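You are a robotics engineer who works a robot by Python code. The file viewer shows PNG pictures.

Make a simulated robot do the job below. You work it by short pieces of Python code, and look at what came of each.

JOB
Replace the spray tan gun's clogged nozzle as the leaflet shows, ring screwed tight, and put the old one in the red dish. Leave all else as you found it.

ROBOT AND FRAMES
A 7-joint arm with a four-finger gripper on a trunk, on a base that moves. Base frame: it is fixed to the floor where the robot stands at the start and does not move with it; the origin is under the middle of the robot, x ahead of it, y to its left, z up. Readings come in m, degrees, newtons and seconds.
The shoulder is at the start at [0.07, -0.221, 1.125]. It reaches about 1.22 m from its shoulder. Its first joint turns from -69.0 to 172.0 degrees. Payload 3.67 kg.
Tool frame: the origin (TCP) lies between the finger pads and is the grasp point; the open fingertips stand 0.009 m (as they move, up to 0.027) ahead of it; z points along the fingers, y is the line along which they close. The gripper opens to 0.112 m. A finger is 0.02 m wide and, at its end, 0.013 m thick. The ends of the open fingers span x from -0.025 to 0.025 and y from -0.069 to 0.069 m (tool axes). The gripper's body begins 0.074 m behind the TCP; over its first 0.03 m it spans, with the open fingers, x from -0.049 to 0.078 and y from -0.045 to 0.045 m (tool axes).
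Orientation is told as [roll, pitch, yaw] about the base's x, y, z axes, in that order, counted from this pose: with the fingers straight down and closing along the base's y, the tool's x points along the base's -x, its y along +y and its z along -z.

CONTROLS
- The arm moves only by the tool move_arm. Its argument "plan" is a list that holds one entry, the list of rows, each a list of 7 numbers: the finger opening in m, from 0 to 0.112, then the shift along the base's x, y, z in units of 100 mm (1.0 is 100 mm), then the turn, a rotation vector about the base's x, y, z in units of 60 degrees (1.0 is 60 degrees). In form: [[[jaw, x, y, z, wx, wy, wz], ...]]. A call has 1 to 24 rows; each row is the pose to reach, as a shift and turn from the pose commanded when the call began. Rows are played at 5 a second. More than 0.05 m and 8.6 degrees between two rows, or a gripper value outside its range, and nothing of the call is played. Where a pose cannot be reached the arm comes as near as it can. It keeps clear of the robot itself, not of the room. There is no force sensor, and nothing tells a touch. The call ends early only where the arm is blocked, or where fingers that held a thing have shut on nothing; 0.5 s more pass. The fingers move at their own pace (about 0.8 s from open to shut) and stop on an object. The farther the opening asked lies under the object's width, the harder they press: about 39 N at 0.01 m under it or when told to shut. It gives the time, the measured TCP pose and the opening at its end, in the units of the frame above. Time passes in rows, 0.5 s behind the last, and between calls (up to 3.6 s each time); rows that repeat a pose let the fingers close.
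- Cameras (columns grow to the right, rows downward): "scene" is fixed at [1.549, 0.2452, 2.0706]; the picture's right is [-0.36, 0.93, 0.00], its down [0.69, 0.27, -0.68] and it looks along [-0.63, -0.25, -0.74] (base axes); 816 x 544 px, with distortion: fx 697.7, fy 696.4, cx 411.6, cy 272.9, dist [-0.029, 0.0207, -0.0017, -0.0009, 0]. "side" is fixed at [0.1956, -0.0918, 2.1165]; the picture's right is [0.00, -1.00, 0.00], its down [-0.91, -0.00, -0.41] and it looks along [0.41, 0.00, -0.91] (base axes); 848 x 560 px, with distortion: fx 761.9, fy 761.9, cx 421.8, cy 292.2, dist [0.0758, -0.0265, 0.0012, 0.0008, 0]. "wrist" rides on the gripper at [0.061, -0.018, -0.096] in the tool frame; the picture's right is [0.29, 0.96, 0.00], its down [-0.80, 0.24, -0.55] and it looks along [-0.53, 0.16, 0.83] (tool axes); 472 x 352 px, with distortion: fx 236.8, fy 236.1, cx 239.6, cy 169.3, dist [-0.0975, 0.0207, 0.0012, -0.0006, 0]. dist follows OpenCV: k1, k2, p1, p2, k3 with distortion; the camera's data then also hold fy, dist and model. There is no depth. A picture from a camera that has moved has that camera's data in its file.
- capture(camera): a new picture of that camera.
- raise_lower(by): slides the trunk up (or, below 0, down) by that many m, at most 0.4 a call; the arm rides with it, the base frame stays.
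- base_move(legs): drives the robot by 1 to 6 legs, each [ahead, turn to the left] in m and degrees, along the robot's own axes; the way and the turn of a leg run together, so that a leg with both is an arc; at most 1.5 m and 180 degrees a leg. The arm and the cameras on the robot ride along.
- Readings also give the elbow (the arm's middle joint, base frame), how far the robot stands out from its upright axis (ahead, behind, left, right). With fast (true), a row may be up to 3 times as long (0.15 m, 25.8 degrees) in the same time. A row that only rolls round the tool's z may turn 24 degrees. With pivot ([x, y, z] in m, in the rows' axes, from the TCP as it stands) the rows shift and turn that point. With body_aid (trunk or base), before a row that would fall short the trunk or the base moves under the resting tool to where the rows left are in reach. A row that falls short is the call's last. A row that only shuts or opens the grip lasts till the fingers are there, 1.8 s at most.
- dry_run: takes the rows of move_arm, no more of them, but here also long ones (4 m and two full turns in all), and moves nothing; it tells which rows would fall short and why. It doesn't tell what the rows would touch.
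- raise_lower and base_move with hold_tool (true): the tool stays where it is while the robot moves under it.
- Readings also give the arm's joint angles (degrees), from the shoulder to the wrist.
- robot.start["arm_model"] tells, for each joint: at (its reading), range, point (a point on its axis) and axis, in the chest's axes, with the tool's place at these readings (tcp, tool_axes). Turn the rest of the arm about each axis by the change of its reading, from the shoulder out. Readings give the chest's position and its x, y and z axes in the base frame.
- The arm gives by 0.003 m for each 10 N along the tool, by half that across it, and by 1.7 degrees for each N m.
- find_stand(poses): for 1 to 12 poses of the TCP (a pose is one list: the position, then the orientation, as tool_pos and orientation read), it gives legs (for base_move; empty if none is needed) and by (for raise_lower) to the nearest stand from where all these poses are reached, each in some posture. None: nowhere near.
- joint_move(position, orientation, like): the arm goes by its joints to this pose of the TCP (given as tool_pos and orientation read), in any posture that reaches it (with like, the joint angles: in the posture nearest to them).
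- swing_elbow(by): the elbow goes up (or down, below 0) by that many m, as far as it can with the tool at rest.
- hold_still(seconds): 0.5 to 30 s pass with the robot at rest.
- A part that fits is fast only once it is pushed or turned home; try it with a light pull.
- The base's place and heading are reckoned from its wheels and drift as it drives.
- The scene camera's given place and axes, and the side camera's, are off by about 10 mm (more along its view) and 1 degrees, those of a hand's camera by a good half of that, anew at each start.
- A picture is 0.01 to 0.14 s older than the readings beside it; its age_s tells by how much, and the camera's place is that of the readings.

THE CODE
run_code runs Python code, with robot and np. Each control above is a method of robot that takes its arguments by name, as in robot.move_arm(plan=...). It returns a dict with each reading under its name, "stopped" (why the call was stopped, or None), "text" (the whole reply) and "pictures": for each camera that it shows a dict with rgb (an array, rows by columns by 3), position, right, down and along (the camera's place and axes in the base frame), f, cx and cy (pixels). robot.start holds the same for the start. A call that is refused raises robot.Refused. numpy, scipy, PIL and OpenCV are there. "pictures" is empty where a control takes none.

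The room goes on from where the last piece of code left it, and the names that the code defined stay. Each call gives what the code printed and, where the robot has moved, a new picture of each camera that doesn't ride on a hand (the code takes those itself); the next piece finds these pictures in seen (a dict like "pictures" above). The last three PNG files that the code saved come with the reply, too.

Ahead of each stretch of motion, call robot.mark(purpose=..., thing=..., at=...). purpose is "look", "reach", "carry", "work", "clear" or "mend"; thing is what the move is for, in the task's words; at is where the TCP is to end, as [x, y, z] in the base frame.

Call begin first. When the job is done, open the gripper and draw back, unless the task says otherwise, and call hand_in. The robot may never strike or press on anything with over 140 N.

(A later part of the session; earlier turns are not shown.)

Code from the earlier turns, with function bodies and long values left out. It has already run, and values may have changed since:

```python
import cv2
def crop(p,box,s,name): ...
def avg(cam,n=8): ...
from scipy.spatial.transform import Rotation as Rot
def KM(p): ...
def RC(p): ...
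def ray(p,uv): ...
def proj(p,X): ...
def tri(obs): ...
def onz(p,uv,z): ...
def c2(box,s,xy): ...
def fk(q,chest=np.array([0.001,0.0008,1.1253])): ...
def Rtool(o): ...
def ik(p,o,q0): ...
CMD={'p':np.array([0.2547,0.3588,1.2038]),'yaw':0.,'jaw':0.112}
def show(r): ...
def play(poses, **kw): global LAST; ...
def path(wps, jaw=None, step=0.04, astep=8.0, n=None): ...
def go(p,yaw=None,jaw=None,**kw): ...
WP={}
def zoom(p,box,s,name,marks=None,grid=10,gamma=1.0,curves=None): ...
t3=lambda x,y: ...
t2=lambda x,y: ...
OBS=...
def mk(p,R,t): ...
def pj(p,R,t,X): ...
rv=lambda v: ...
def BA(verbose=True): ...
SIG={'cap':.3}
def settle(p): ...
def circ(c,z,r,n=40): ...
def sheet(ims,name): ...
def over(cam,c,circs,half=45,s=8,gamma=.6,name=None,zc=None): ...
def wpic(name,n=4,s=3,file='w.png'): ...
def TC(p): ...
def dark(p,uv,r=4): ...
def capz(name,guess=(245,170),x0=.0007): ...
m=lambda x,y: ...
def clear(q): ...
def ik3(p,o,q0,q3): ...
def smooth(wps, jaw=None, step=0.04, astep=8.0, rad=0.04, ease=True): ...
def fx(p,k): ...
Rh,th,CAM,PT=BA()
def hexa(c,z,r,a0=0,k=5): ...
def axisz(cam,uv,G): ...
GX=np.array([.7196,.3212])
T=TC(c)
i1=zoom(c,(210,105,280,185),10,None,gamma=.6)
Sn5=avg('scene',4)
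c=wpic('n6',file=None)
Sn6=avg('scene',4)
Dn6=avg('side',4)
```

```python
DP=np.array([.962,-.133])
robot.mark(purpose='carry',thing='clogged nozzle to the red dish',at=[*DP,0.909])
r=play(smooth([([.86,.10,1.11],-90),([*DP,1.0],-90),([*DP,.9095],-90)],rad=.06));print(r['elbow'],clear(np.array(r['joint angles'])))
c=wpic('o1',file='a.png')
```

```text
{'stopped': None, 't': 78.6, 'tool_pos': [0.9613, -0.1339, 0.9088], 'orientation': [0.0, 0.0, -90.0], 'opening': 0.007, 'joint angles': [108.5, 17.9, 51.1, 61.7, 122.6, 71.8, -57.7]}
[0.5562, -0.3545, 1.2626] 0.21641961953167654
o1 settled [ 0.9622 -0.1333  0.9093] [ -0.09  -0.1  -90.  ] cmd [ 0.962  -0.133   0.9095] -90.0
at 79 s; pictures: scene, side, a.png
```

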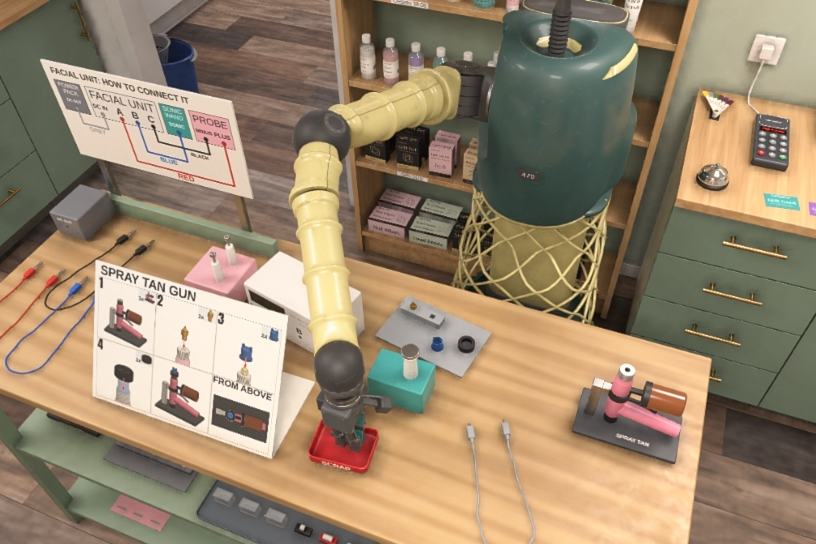

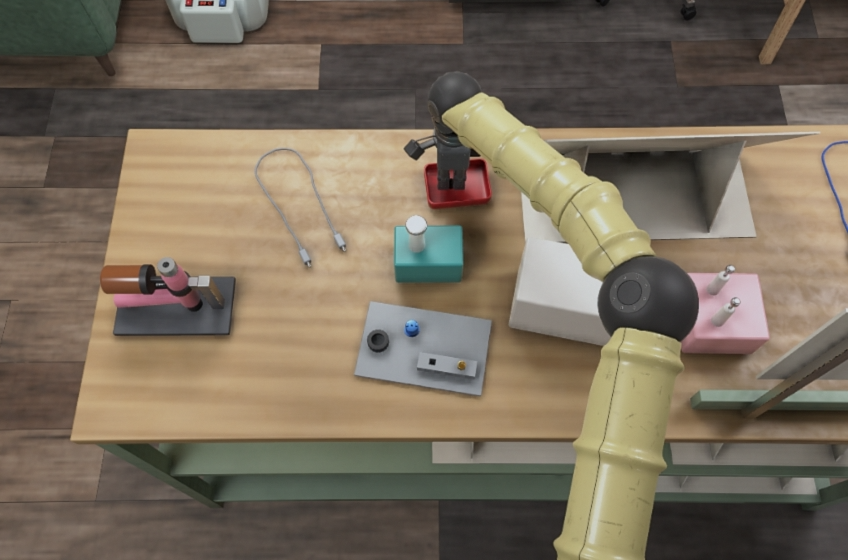

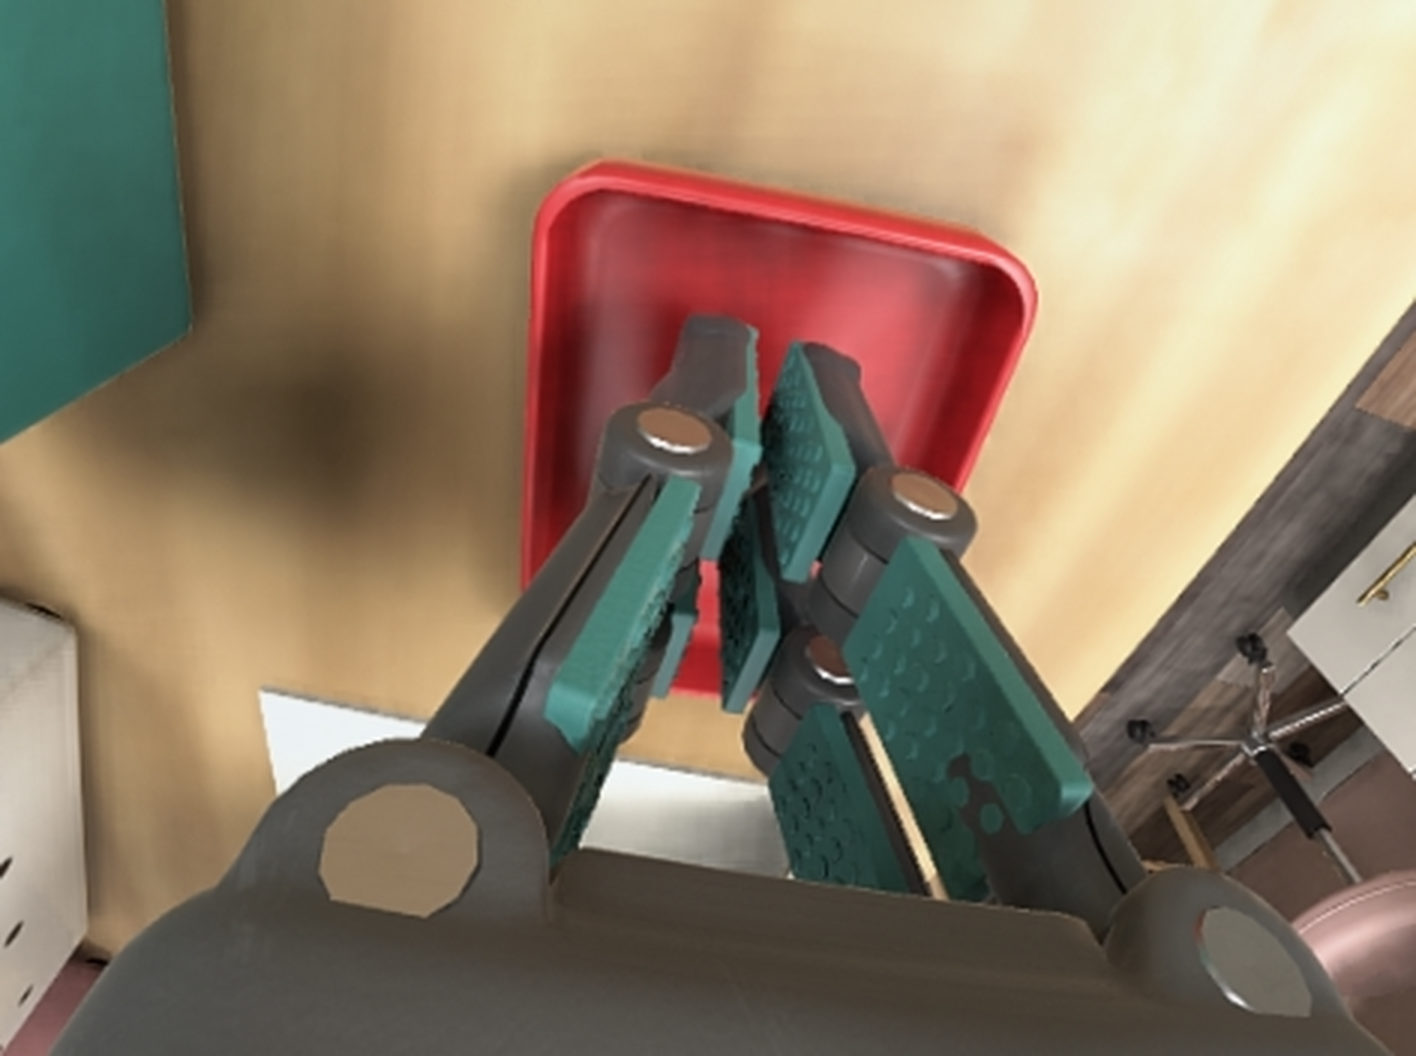

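```python
robot.mark(purpose='clear',thing='clogged nozzle in the red dish',at=[*DP,1.0])
r=play([(.028,CMD['p'],-90)]);c=wpic('o2',file='a.png')
Dn=avg('side',4)
def sim(poses,q):
    q=np.array(q,float);out=[]
    for j,p,y in poses:
        for it in range(12):
            P_,R_,_=fk(q);e=np.r_[p-P_,Rot.from_matrix(Rtool([0,0,y])@R_.T).as_rotvec()]
            J=np.zeros((6,7))
            for i in range(7):
                d=q.copy();d[i]+=.01;P2,R2,_=fk(d);J[:,i]=np.r_[P2-P_,Rot.from_matrix(R2@R_.T).as_rotvec()]/.01
            q=q+np.linalg.pinv(J)@e*(.25 if it<8 else 1)
        out.append((q.round(0),round(clear(q),3)))
    return out
print('tip',tri([(CAM['m1'],(108.3,242.5)),(CAM['S'],m(386,140))]))
print('expected',PT['hole']+.05*np.array([-np.sin(np.radians(9.5)),-np.cos(np.radians(9.5)),0]))
NP=np.array([.600,-.1465])
ps=smooth([([*DP,1.05],-90),([.65,-.145,1.05],-99.5),([*NP,.955],-99.5)],rad=.06)
for o in sim(ps+[(0,np.r_[NP,.913],-99.5)],r['joint angles'])[-10:]:print(o)
zoom(Dn,(440,345,490,385),20,'b.png',curves=[proj(CAM['D'],hexa(NP,.893,.0075,-9.5))])
```

```text
{'stopped': None, 't': 79.1, 'tool_pos': [0.9615, -0.1341, 0.9085], 'orientation': [0.0, 0.0, -90.0], 'opening': 0.0284, 'joint angles': [108.5, 17.9, 51.1, 61.7, 122.6, 71.8, -57.8]}
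o2 settled [ 0.9624 -0.1334  0.9089] [-1.e-01 -7.e-02 -9.e+01] cmd [ 0.962  -0.133   0.9095] -90.0
tip (array([ 0.5999, -0.147 ,  0.9013]), [0.0004, 0.0004])
expected [ 0.60008502 -0.14654814  0.88311041]
(array([127.,  28.,  50.,  89., 124.,  74., -41.]), np.float64(0.167))
(array([129.,  31.,  50.,  95., 123.,  72., -37.]), np.float64(0.168))
(array([132.,  33.,  49., 101., 122.,  71., -33.]), np.float64(0.172))
(array([134.,  34.,  48., 107., 122.,  70., -29.]), np.float64(0.177))
(array([136.,  36.,  47., 113., 121.,  68., -25.]), np.float64(0.18))
(array([137.,  37.,  46., 117., 119.,  66., -21.]), np.float64(0.177))
(array([136.,  37.,  44., 121., 116.,  63., -18.]), np.float64(0.169))
(array([135.,  37.,  43., 123., 114.,  61., -16.]), np.float64(0.164))
(array([135.,  37.,  43., 124., 113.,  60., -15.]), np.float64(0.161))
(array([132.,  36.,  41., 124., 109.,  56., -13.]), np.float64(0.147))
at 79 s; pictures: scene, side, a.png, b.png
```

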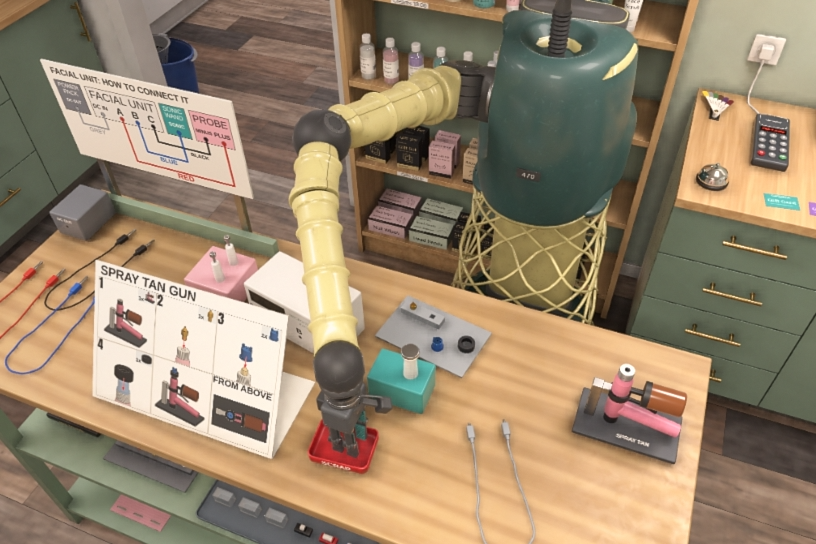

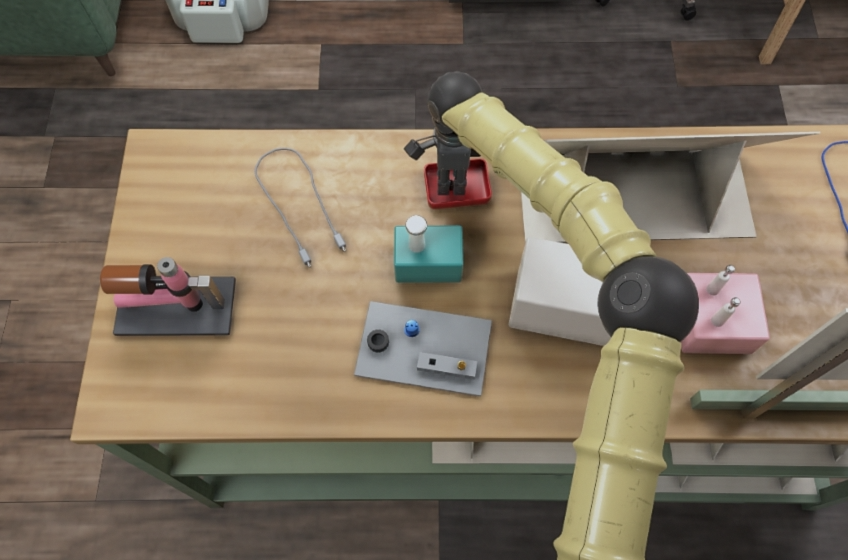

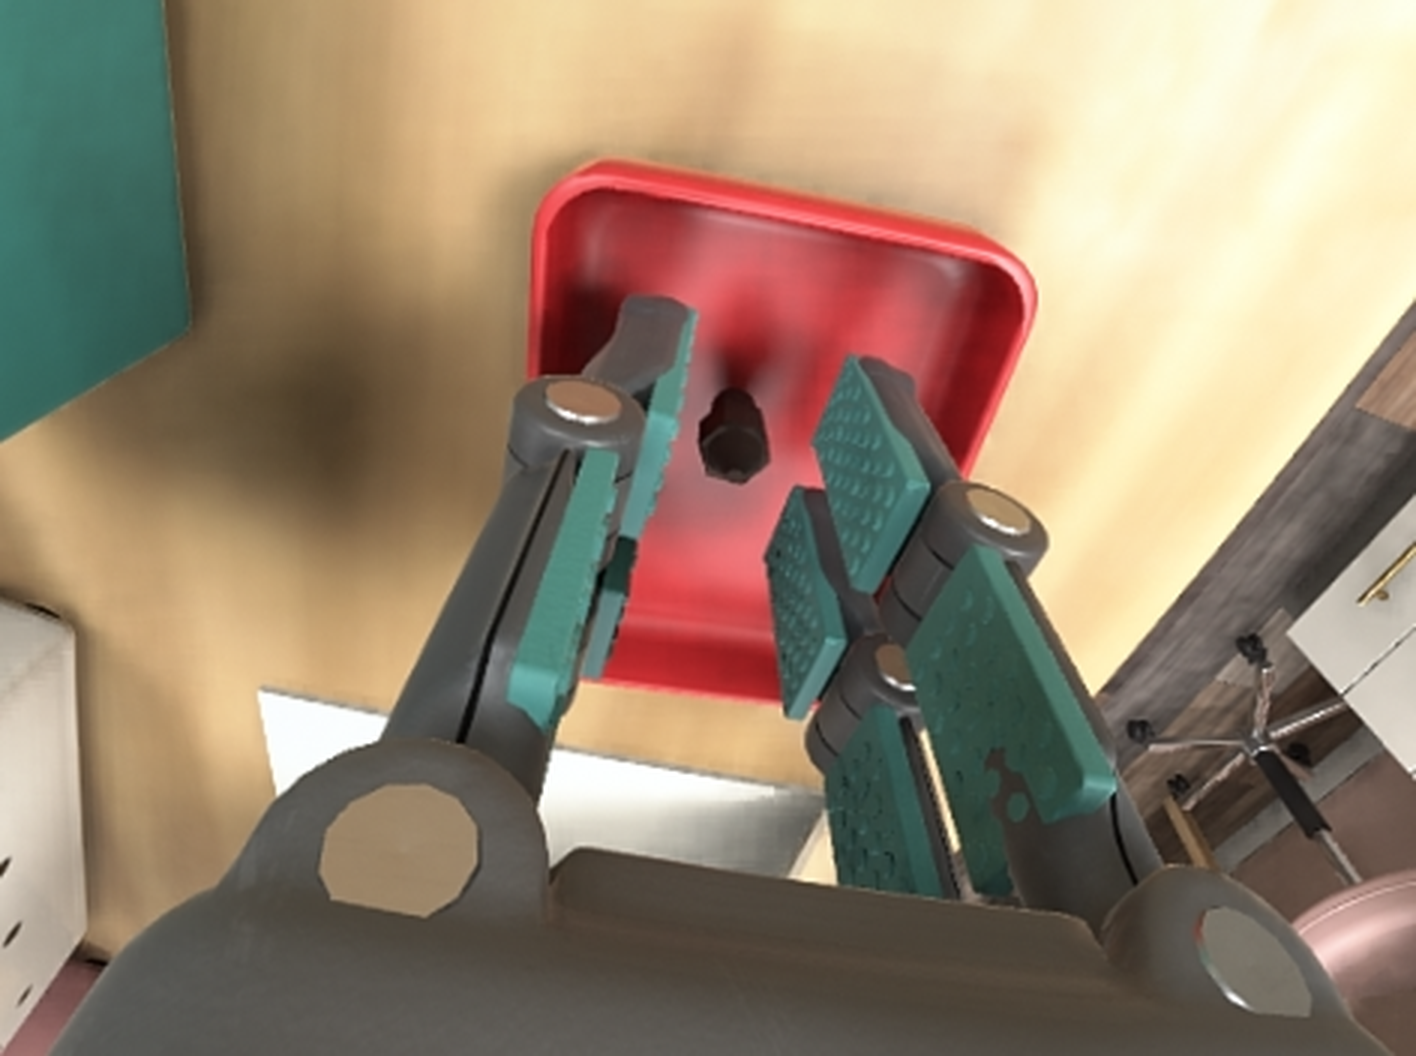

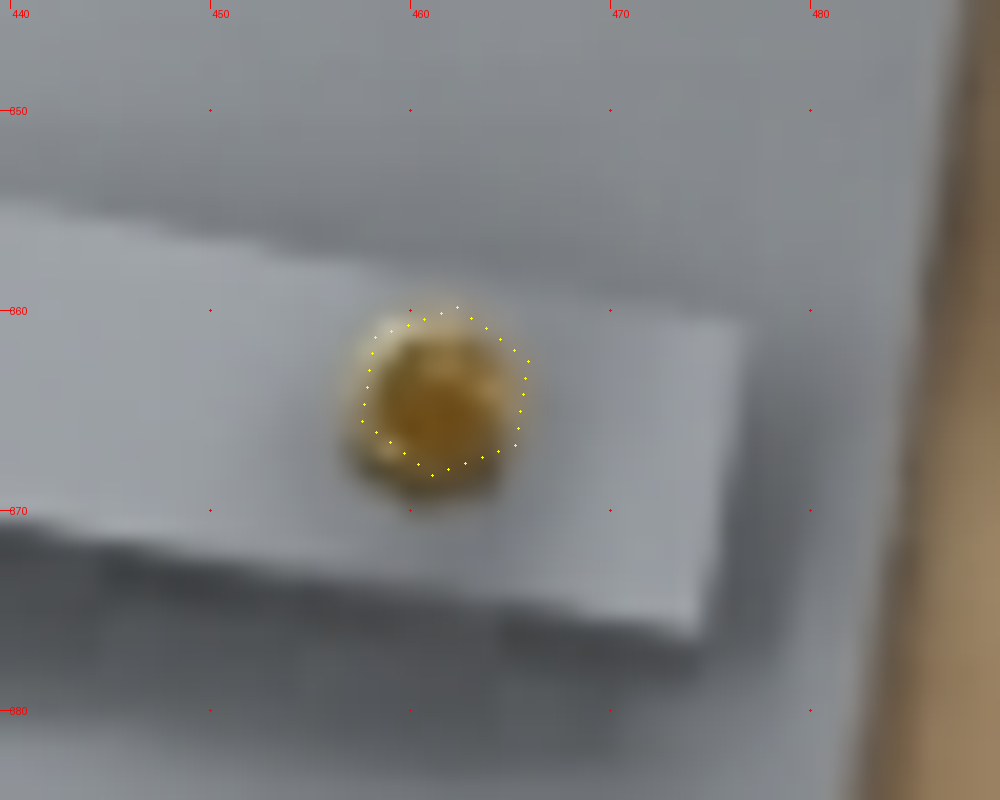

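```python
robot.mark(purpose='reach',thing='new nozzle',at=[*NP,0.913])
r=play(ps);print(r['elbow'],clear(np.array(r['joint angles'])))
c=wpic('p1',file='a.png')
zoom(c,(205,85,285,165),12,'c.png',gamma=.8,curves=[proj(c,hexa(NP,.8835,.0075,-9.5)),proj(c,hexa(NP,.8925,.0075,-9.5))])
```

```text
{'stopped': None, 't': 82.8, 'tool_pos': [0.6011, -0.1477, 0.9573], 'orientation': [0.2, -0.1, -99.6], 'opening': 0.0284, 'joint angles': [134.7, 37.2, 42.6, 123.6, 112.8, 59.6, -14.9]}
[0.3947, -0.5174, 1.4058] 0.16168112581002128
p1 settled [ 0.6004 -0.1486  0.9554] [ 1.500e-01 -4.000e-02 -9.958e+01] cmd [ 0.6    -0.1465  0.955 ] -99.5
at 83 s; pictures: scene, side, a.png, c.png
```

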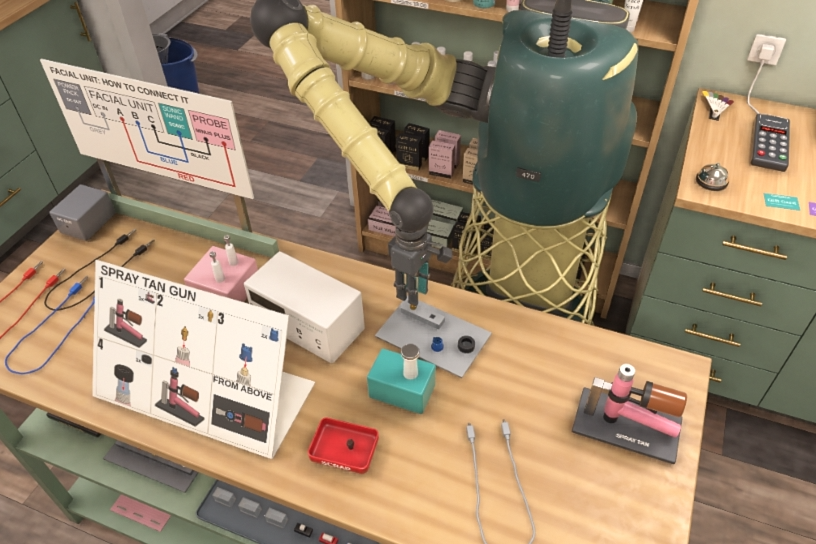

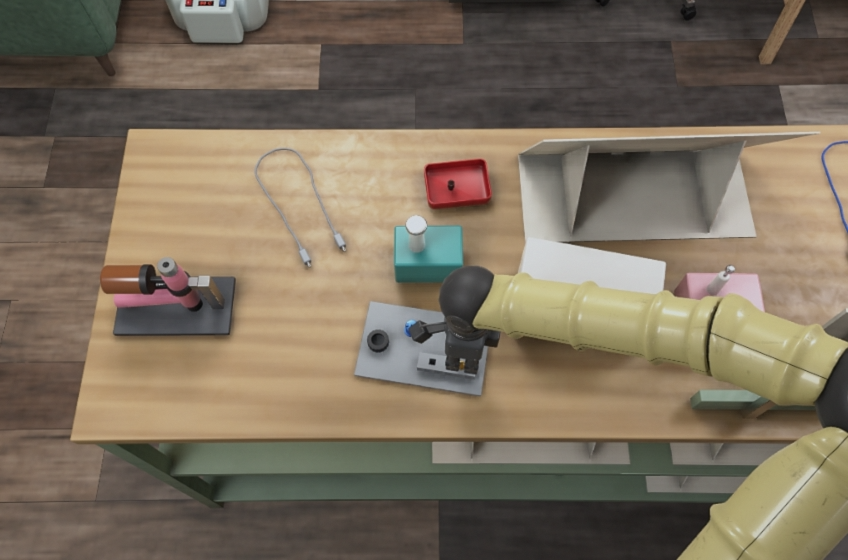

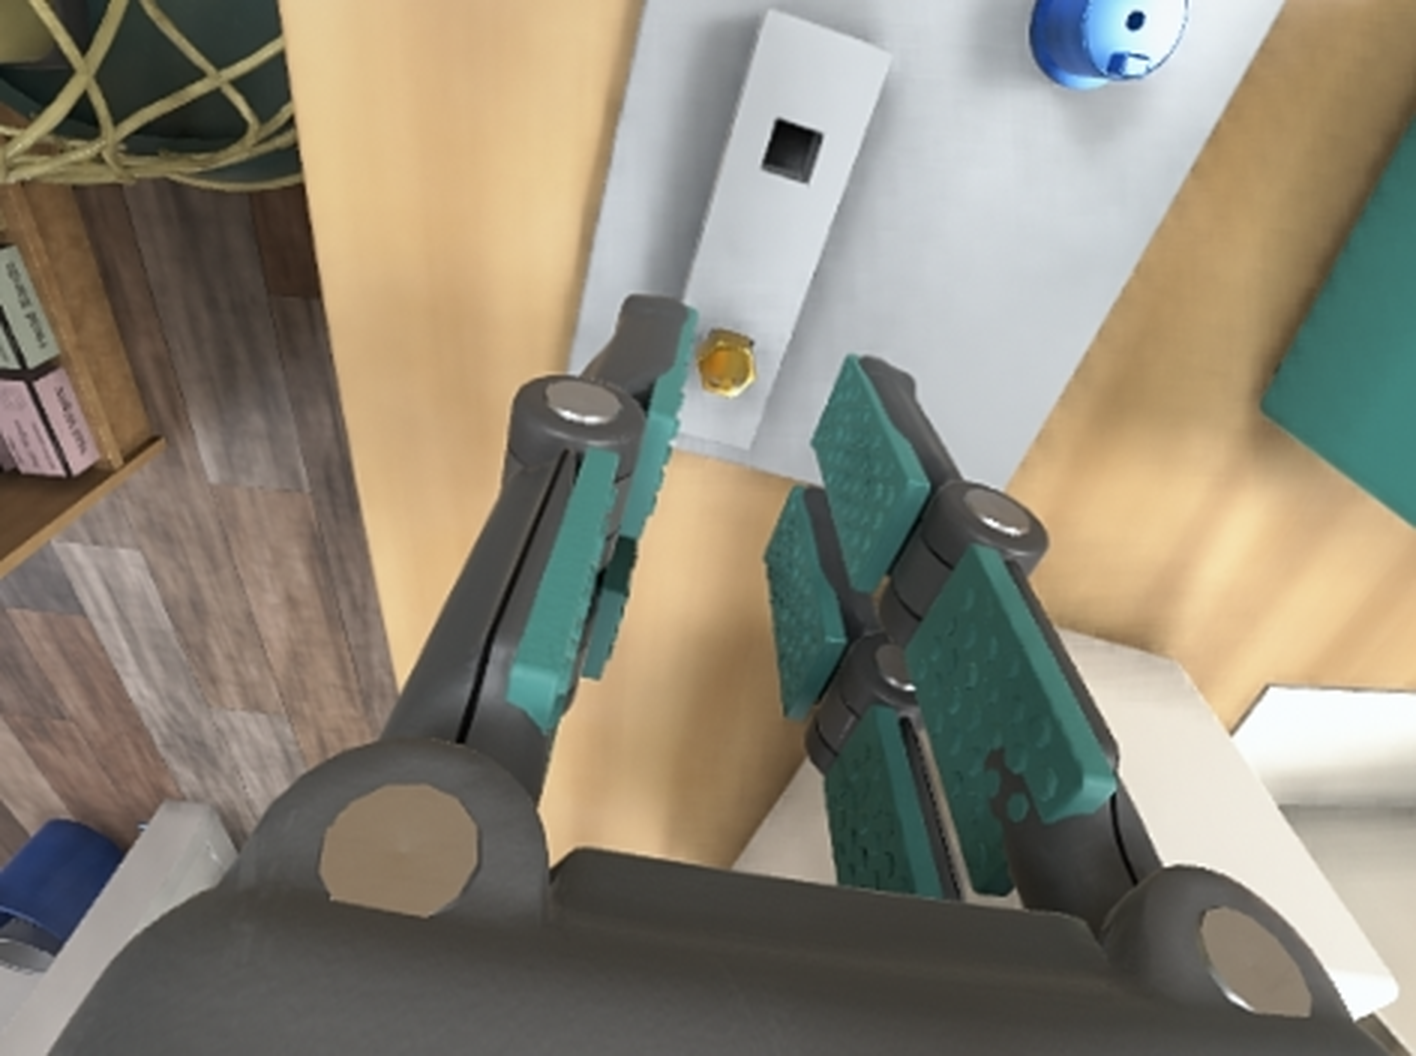

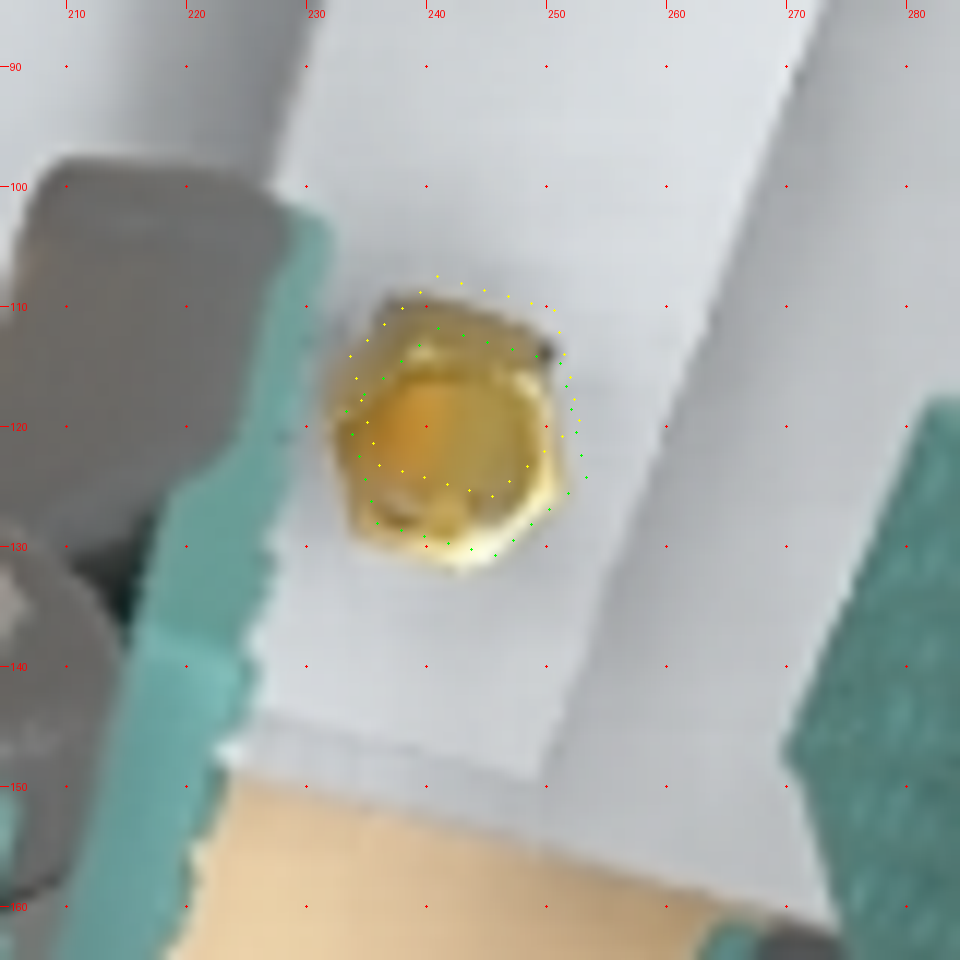

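```python
OBS['hole'].update(p1=t3(793,151),m3=t3(384,540))
OBS['hc1']={'p1':t3(770,9),'m1':t3(357,405),'m3':t3(335,416)}
OBS['hc2']={'p1':t3(893,55),'m1':t3(490,456)}
OBS['ntip']={'p1':(241.6,126.8),'m1':(108.3,242.5)}
OBS['capm']={'p1':dark(WP['p1'],t3(1136,20)),'m3':dark(WP['m3'],(244,163))};SIG['capm']=.4
Rh,th,CAM,PT=BA(False)
for k in ['hole','hc1','hc2','ntip','capm','cap','matf+']:print(k,PT[k].round(4))
zt=np.mean([PT[k][2] for k in ['hole','hc1','hc2']]);N=onz(CAM['p1'],(241.7,122.8),zt+.0095);print(zt,N)
tp=CAM['p1']['position']-RC(CAM['p1'])@Rh.T@th;print('tool',tp)
NP2=CMD['p'][:2]+(N-tp)[:2];print(NP2)
r=play(smooth([([*NP2,zt+.029],-99.5)],jaw=.024,step=.015))
c=wpic('p2',file='a.png');T=TC(c)
cv=[proj(T,hexa([0,0],.029,.0075,30)),proj(T,hexa([0,0],.020,.0075,30))]
sheet([zoom(WP['n2'],(215,120,275,185),12,None,gamma=.6,curves=cv),zoom(c,(215,120,275,185),12,None,gamma=.8,curves=cv)],'c.png')
```

```text
hole [ 0.6077 -0.0982  0.8819]
hc1 [ 0.5983 -0.0718  0.882 ]
hc2 [ 0.6251 -0.0766  0.8812]
ntip [ 0.5991 -0.1467  0.9014]
capm [ 0.6714 -0.0629  0.8877]
cap [0.7197 0.3213 1.0552]
matf+ [0.7275 0.0123 0.8634]
0.8817345392070745 [ 0.59918541 -0.1478472   0.89123454]
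tool [ 0.60064244 -0.14837784  0.95570945]
[ 0.59854297 -0.14596936]
{'stopped': None, 't': 84.1, 'tool_pos': [0.5975, -0.147, 0.9132], 'orientation': [0.2, 0.0, -99.6], 'opening': 0.0239, 'joint angles': [131.6, 36.0, 40.7, 124.3, 108.6, 55.9, -12.3]}
p2 settled [ 0.5981 -0.1467  0.9118] [  0.17   0.13 -99.6 ] cmd [ 0.5985 -0.146   0.9107] -99.5
at 84 s; pictures: scene, side, a.png, c.png
```

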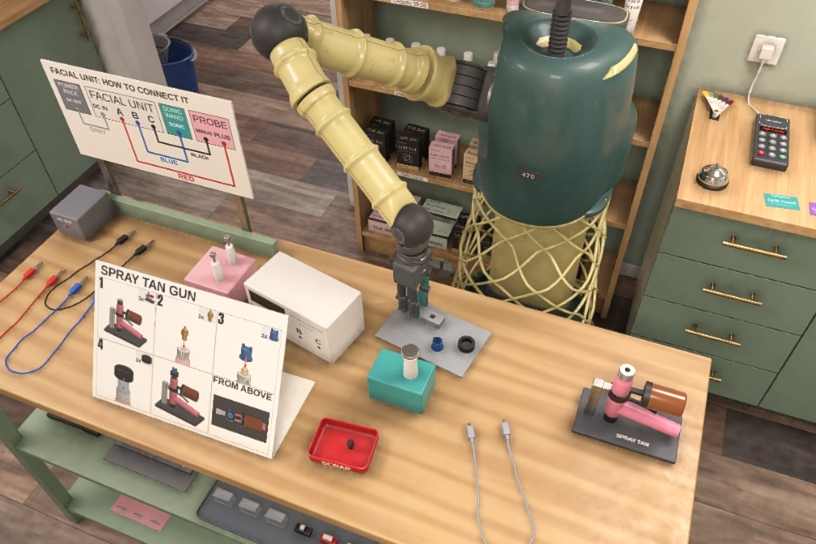

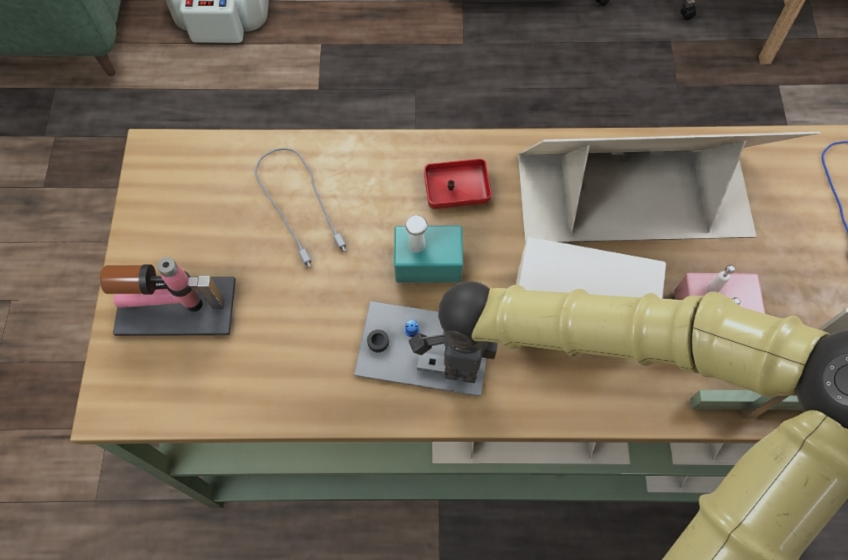

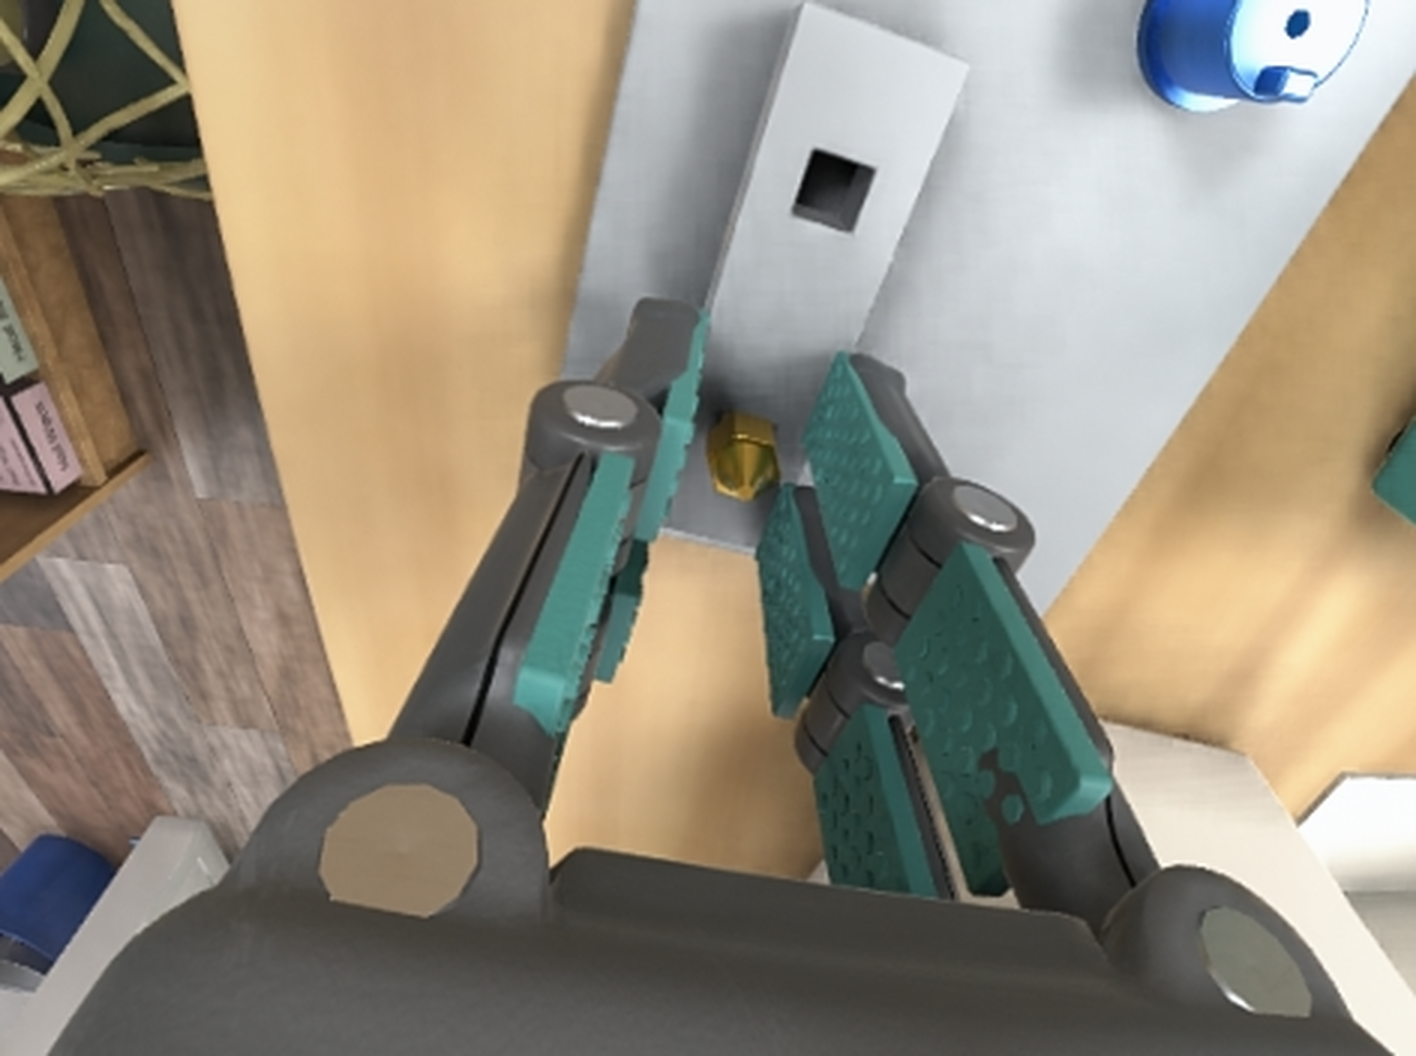

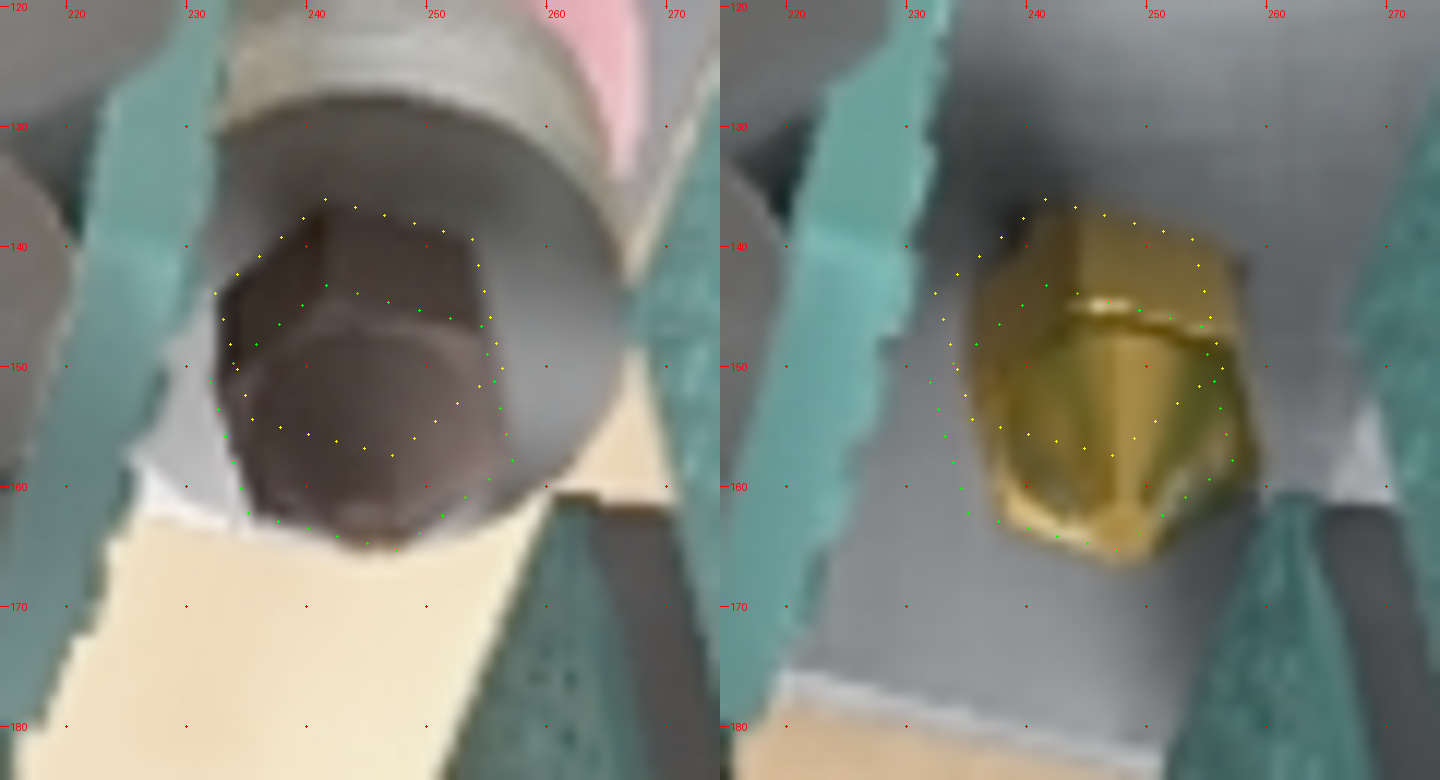

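```python
OBS['hole'].update(p2=t3(834,191));OBS['hc1']['p2']=t3(804,2);OBS['hc2']['p2']=t3(969,66);OBS['ntip']['p2']=(247.6,164);OBS['capm']['p2']=dark(WP['p2'],t3(1297,23),6)
Rh,th,CAM,PT=BA(False)
def intool(v,X):
    c=CAM[v];Rt=RC(c)@Rh.T;tp=c['position']-Rt@th;return (Rt.T@(X-tp)*1000).round(1)
for k in ['hole','hc1','hc2','ntip','capm']:print(k,PT[k].round(4),intool('p2',PT[k]))
T=TC(WP['p2']);d=onz(T,(247.6,164),.0105)-onz(T,(244.9,163.5),.0105);print(d*1000, Rtool([0,0,-99.5])@d*1000)
```

```text
hole [ 0.608  -0.0976  0.8828] [50.4  1.6 28.9]
hc1 [ 0.5985 -0.0714  0.8828] [ 74.7 -12.2  28.9]
hc2 [ 0.6253 -0.0761  0.8822] [74.5 15.1 29.5]
ntip [ 0.5993 -0.1465  0.9019] [0.8 1.2 9.6]
capm [ 0.6712 -0.0625  0.8886] [95.6 58.1 23.3]
[0.1109533  1.48105206 0.        ] [ 1.4790529  -0.13501246  0.        ]
at 84 s; pictures: none, as the robot has not moved
```

```python
p=CMD['p']+[.0015,0,0]
r=play([(.018,p,-99.5),(.018,p,-99.5),(0.0,p,-99.5)])
c=wpic('p3',file=None)
robot.mark(purpose='carry',thing='new nozzle to the gun',at=[*GX,1.08])
r=play(smooth([(p+[0,0,.04],-99.5)],step=.012))
c=wpic('p4',file='a.png')
sheet([zoom(WP[k],(228,105,272,185),10,None,gamma=.6) for k in ['n6','p3','p4']],'c.png')
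```

```text
{'stopped': None, 't': 85.1, 'tool_pos': [0.5991, -0.1461, 0.9108], 'orientation': [0.1, 0.0, -99.6], 'opening': 0.0066, 'joint angles': [131.4, 35.9, 40.8, 124.1, 108.7, 55.9, -12.5]}
p3 settled [ 0.5999 -0.1471  0.9104] [-3.000e-02 -0.000e+00 -9.965e+01] cmd [ 0.6    -0.146   0.9107] -99.5
{'stopped': None, 't': 86.8, 'tool_pos': [0.6003, -0.1462, 0.9509], 'orientation': [0.1, 0.0, -99.6], 'opening': 0.0066, 'joint angles': [134.2, 37.0, 42.6, 123.7, 112.4, 59.2, -14.5]}
p4 settled [ 0.6008 -0.1464  0.9502] [ 1.100e-01  1.000e-02 -9.969e+01] cmd [ 0.6    -0.146   0.9507] -99.5
at 87 s; pictures: scene, side, a.png, c.png
```

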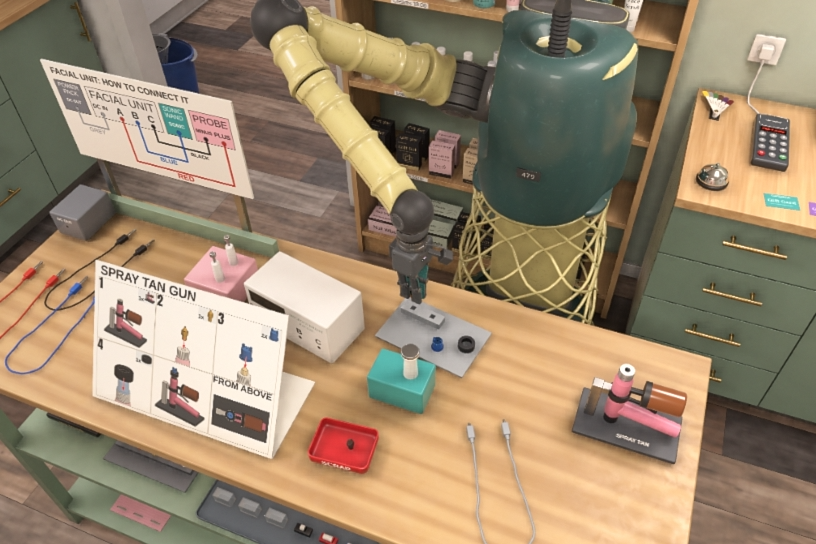

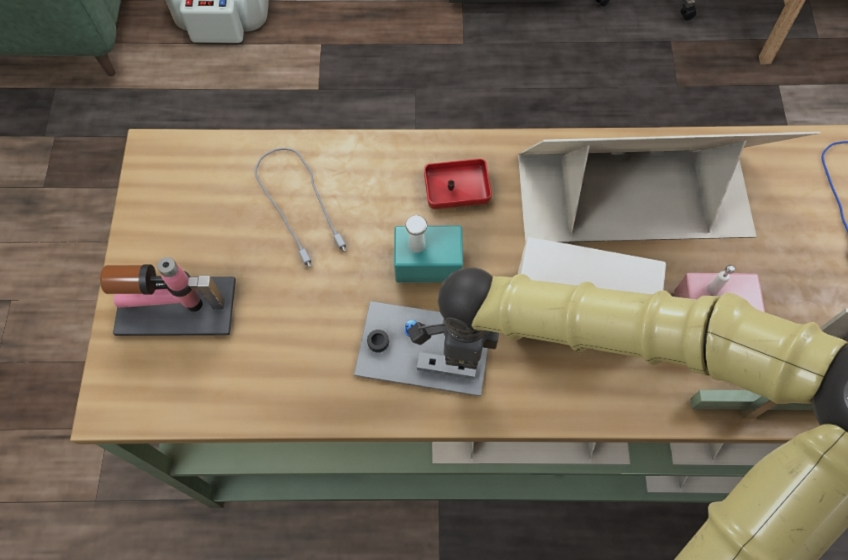

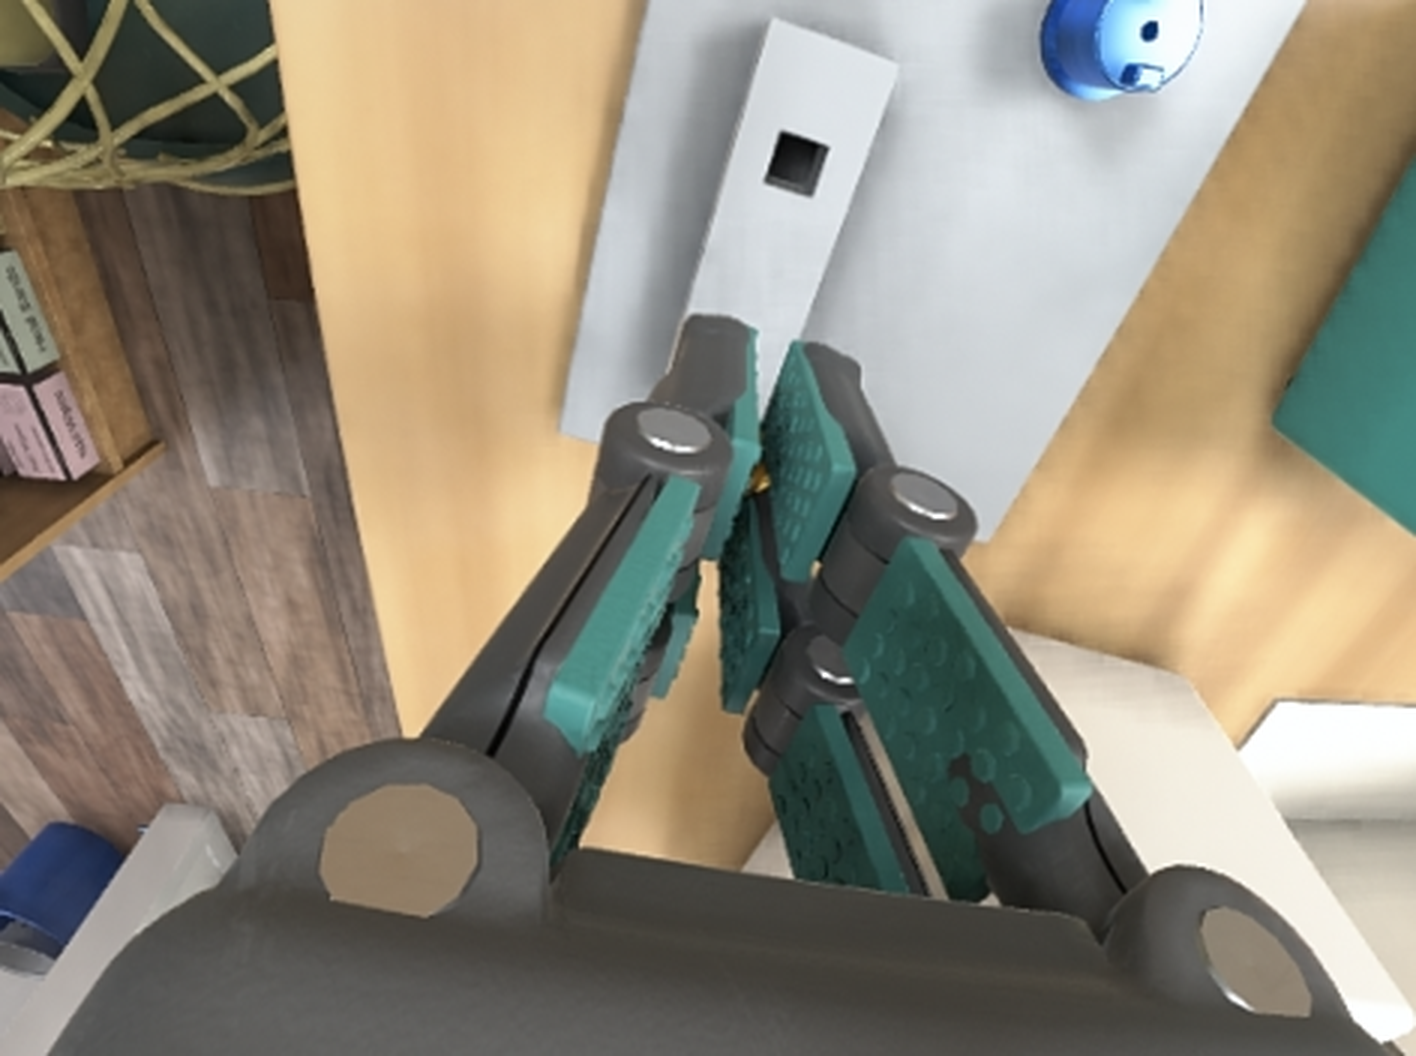

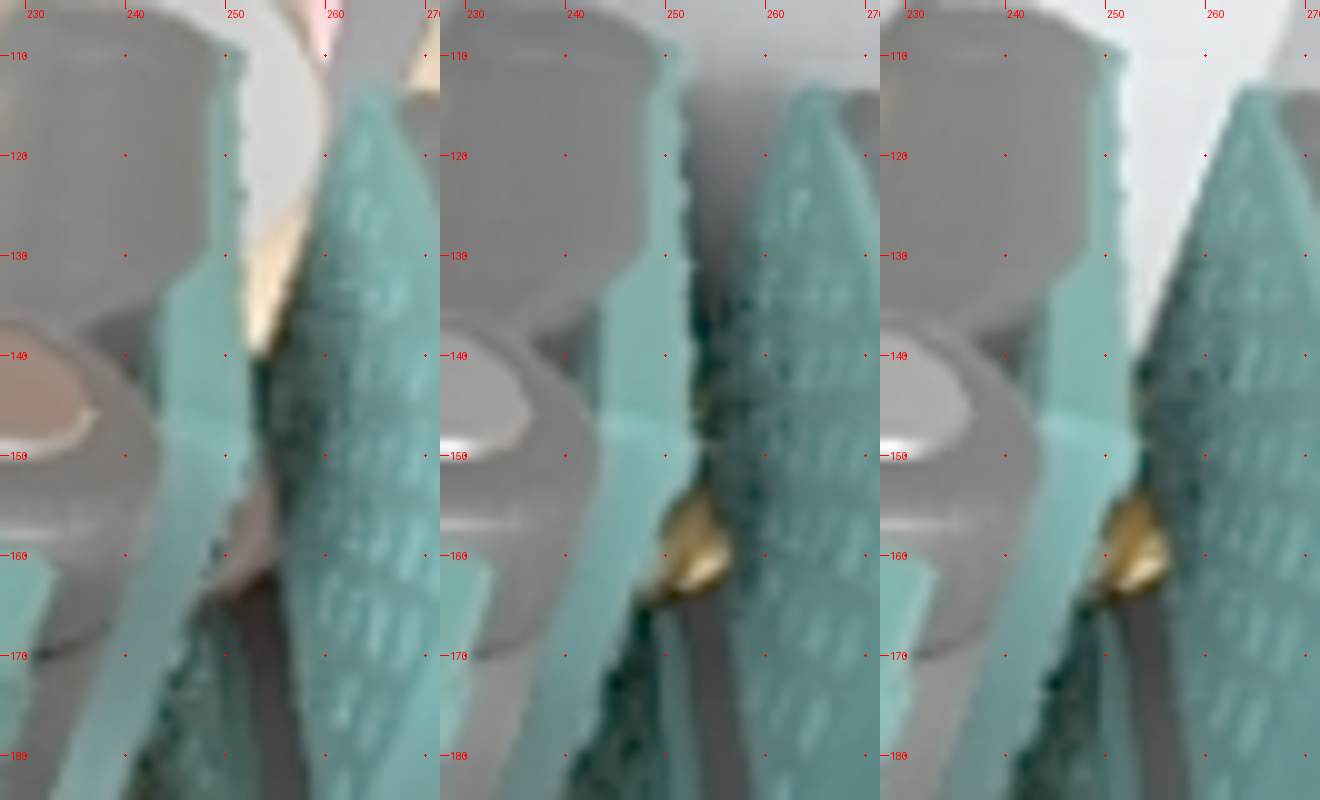

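```python
r=play(smooth([([.62,-.08,1.03],-98),([.70,.22,1.115],-91),([*GX,1.11],-90),([*GX,1.080],-90)]));print(r['elbow'])
c=wpic('q1',file='a.png');Sq=avg('scene',4)
def shift(a,b,box):
    A=cv2.cvtColor(a['rgb'],cv2.COLOR_RGB2GRAY).astype(np.float32);B=cv2.cvtColor(b['rgb'],cv2.COLOR_RGB2GRAY).astype(np.float32)
    t=A[box[1]:box[3],box[0]:box[2]];M=np.float32([[1,0,box[0]],[0,1,box[1]]])
    try: cc,M=cv2.findTransformECC(t,B,M,cv2.MOTION_TRANSLATION,(3,200,1e-6),None,3)
    except Exception as e: return None
    return np.array([M[0,2]-box[0],M[1,2]-box[1],cc]).round(2)
for k,b in dict(collar=(217,74,271,101),cupL=(222,28,245,62),cupR=(280,50,305,78),basec=(184,104,204,122),mat=(122,205,142,225)).items(): print(k,shift(WP['n5'],c,b))
print('scene hand',shift(Sn5,Sq,(612,325,660,366)))
sheet([zoom(WP[k],(210,70,280,150),10,None,gamma=.7) for k in ['n5','q1']],'c.png')
sheet([zoom(Sn5,(600,330,660,400),10,None,grid=0,gamma=.7),zoom(Sq,(600,330,660,400),10,None,grid=0,gamma=.7)],'b.png')
```

```text
{'stopped': None, 't': 90.3, 'tool_pos': [0.7206, 0.3222, 1.0813], 'orientation': [0.1, -0.2, -90.3], 'opening': 0.0066, 'joint angles': [123.1, -10.0, 64.0, 69.2, 132.9, 76.7, -23.6]}
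[0.5059, -0.1007, 1.388]
q1 settled [0.72   0.3224 1.0793] [  0.12  -0.16 -90.31] cmd [0.7196 0.3212 1.08  ] -90.0
collar [ 0.43 -0.44  1.  ]
cupL [ 0.16 -0.33  1.  ]
cupR [ 0.08 -0.57  1.  ]
basec [ 0.26 -0.21  1.  ]
mat [ 0.75 -0.05  0.99]
scene hand [-0.04 -0.38  0.99]
at 90 s; pictures: scene, side, a.png, c.png, b.png
```

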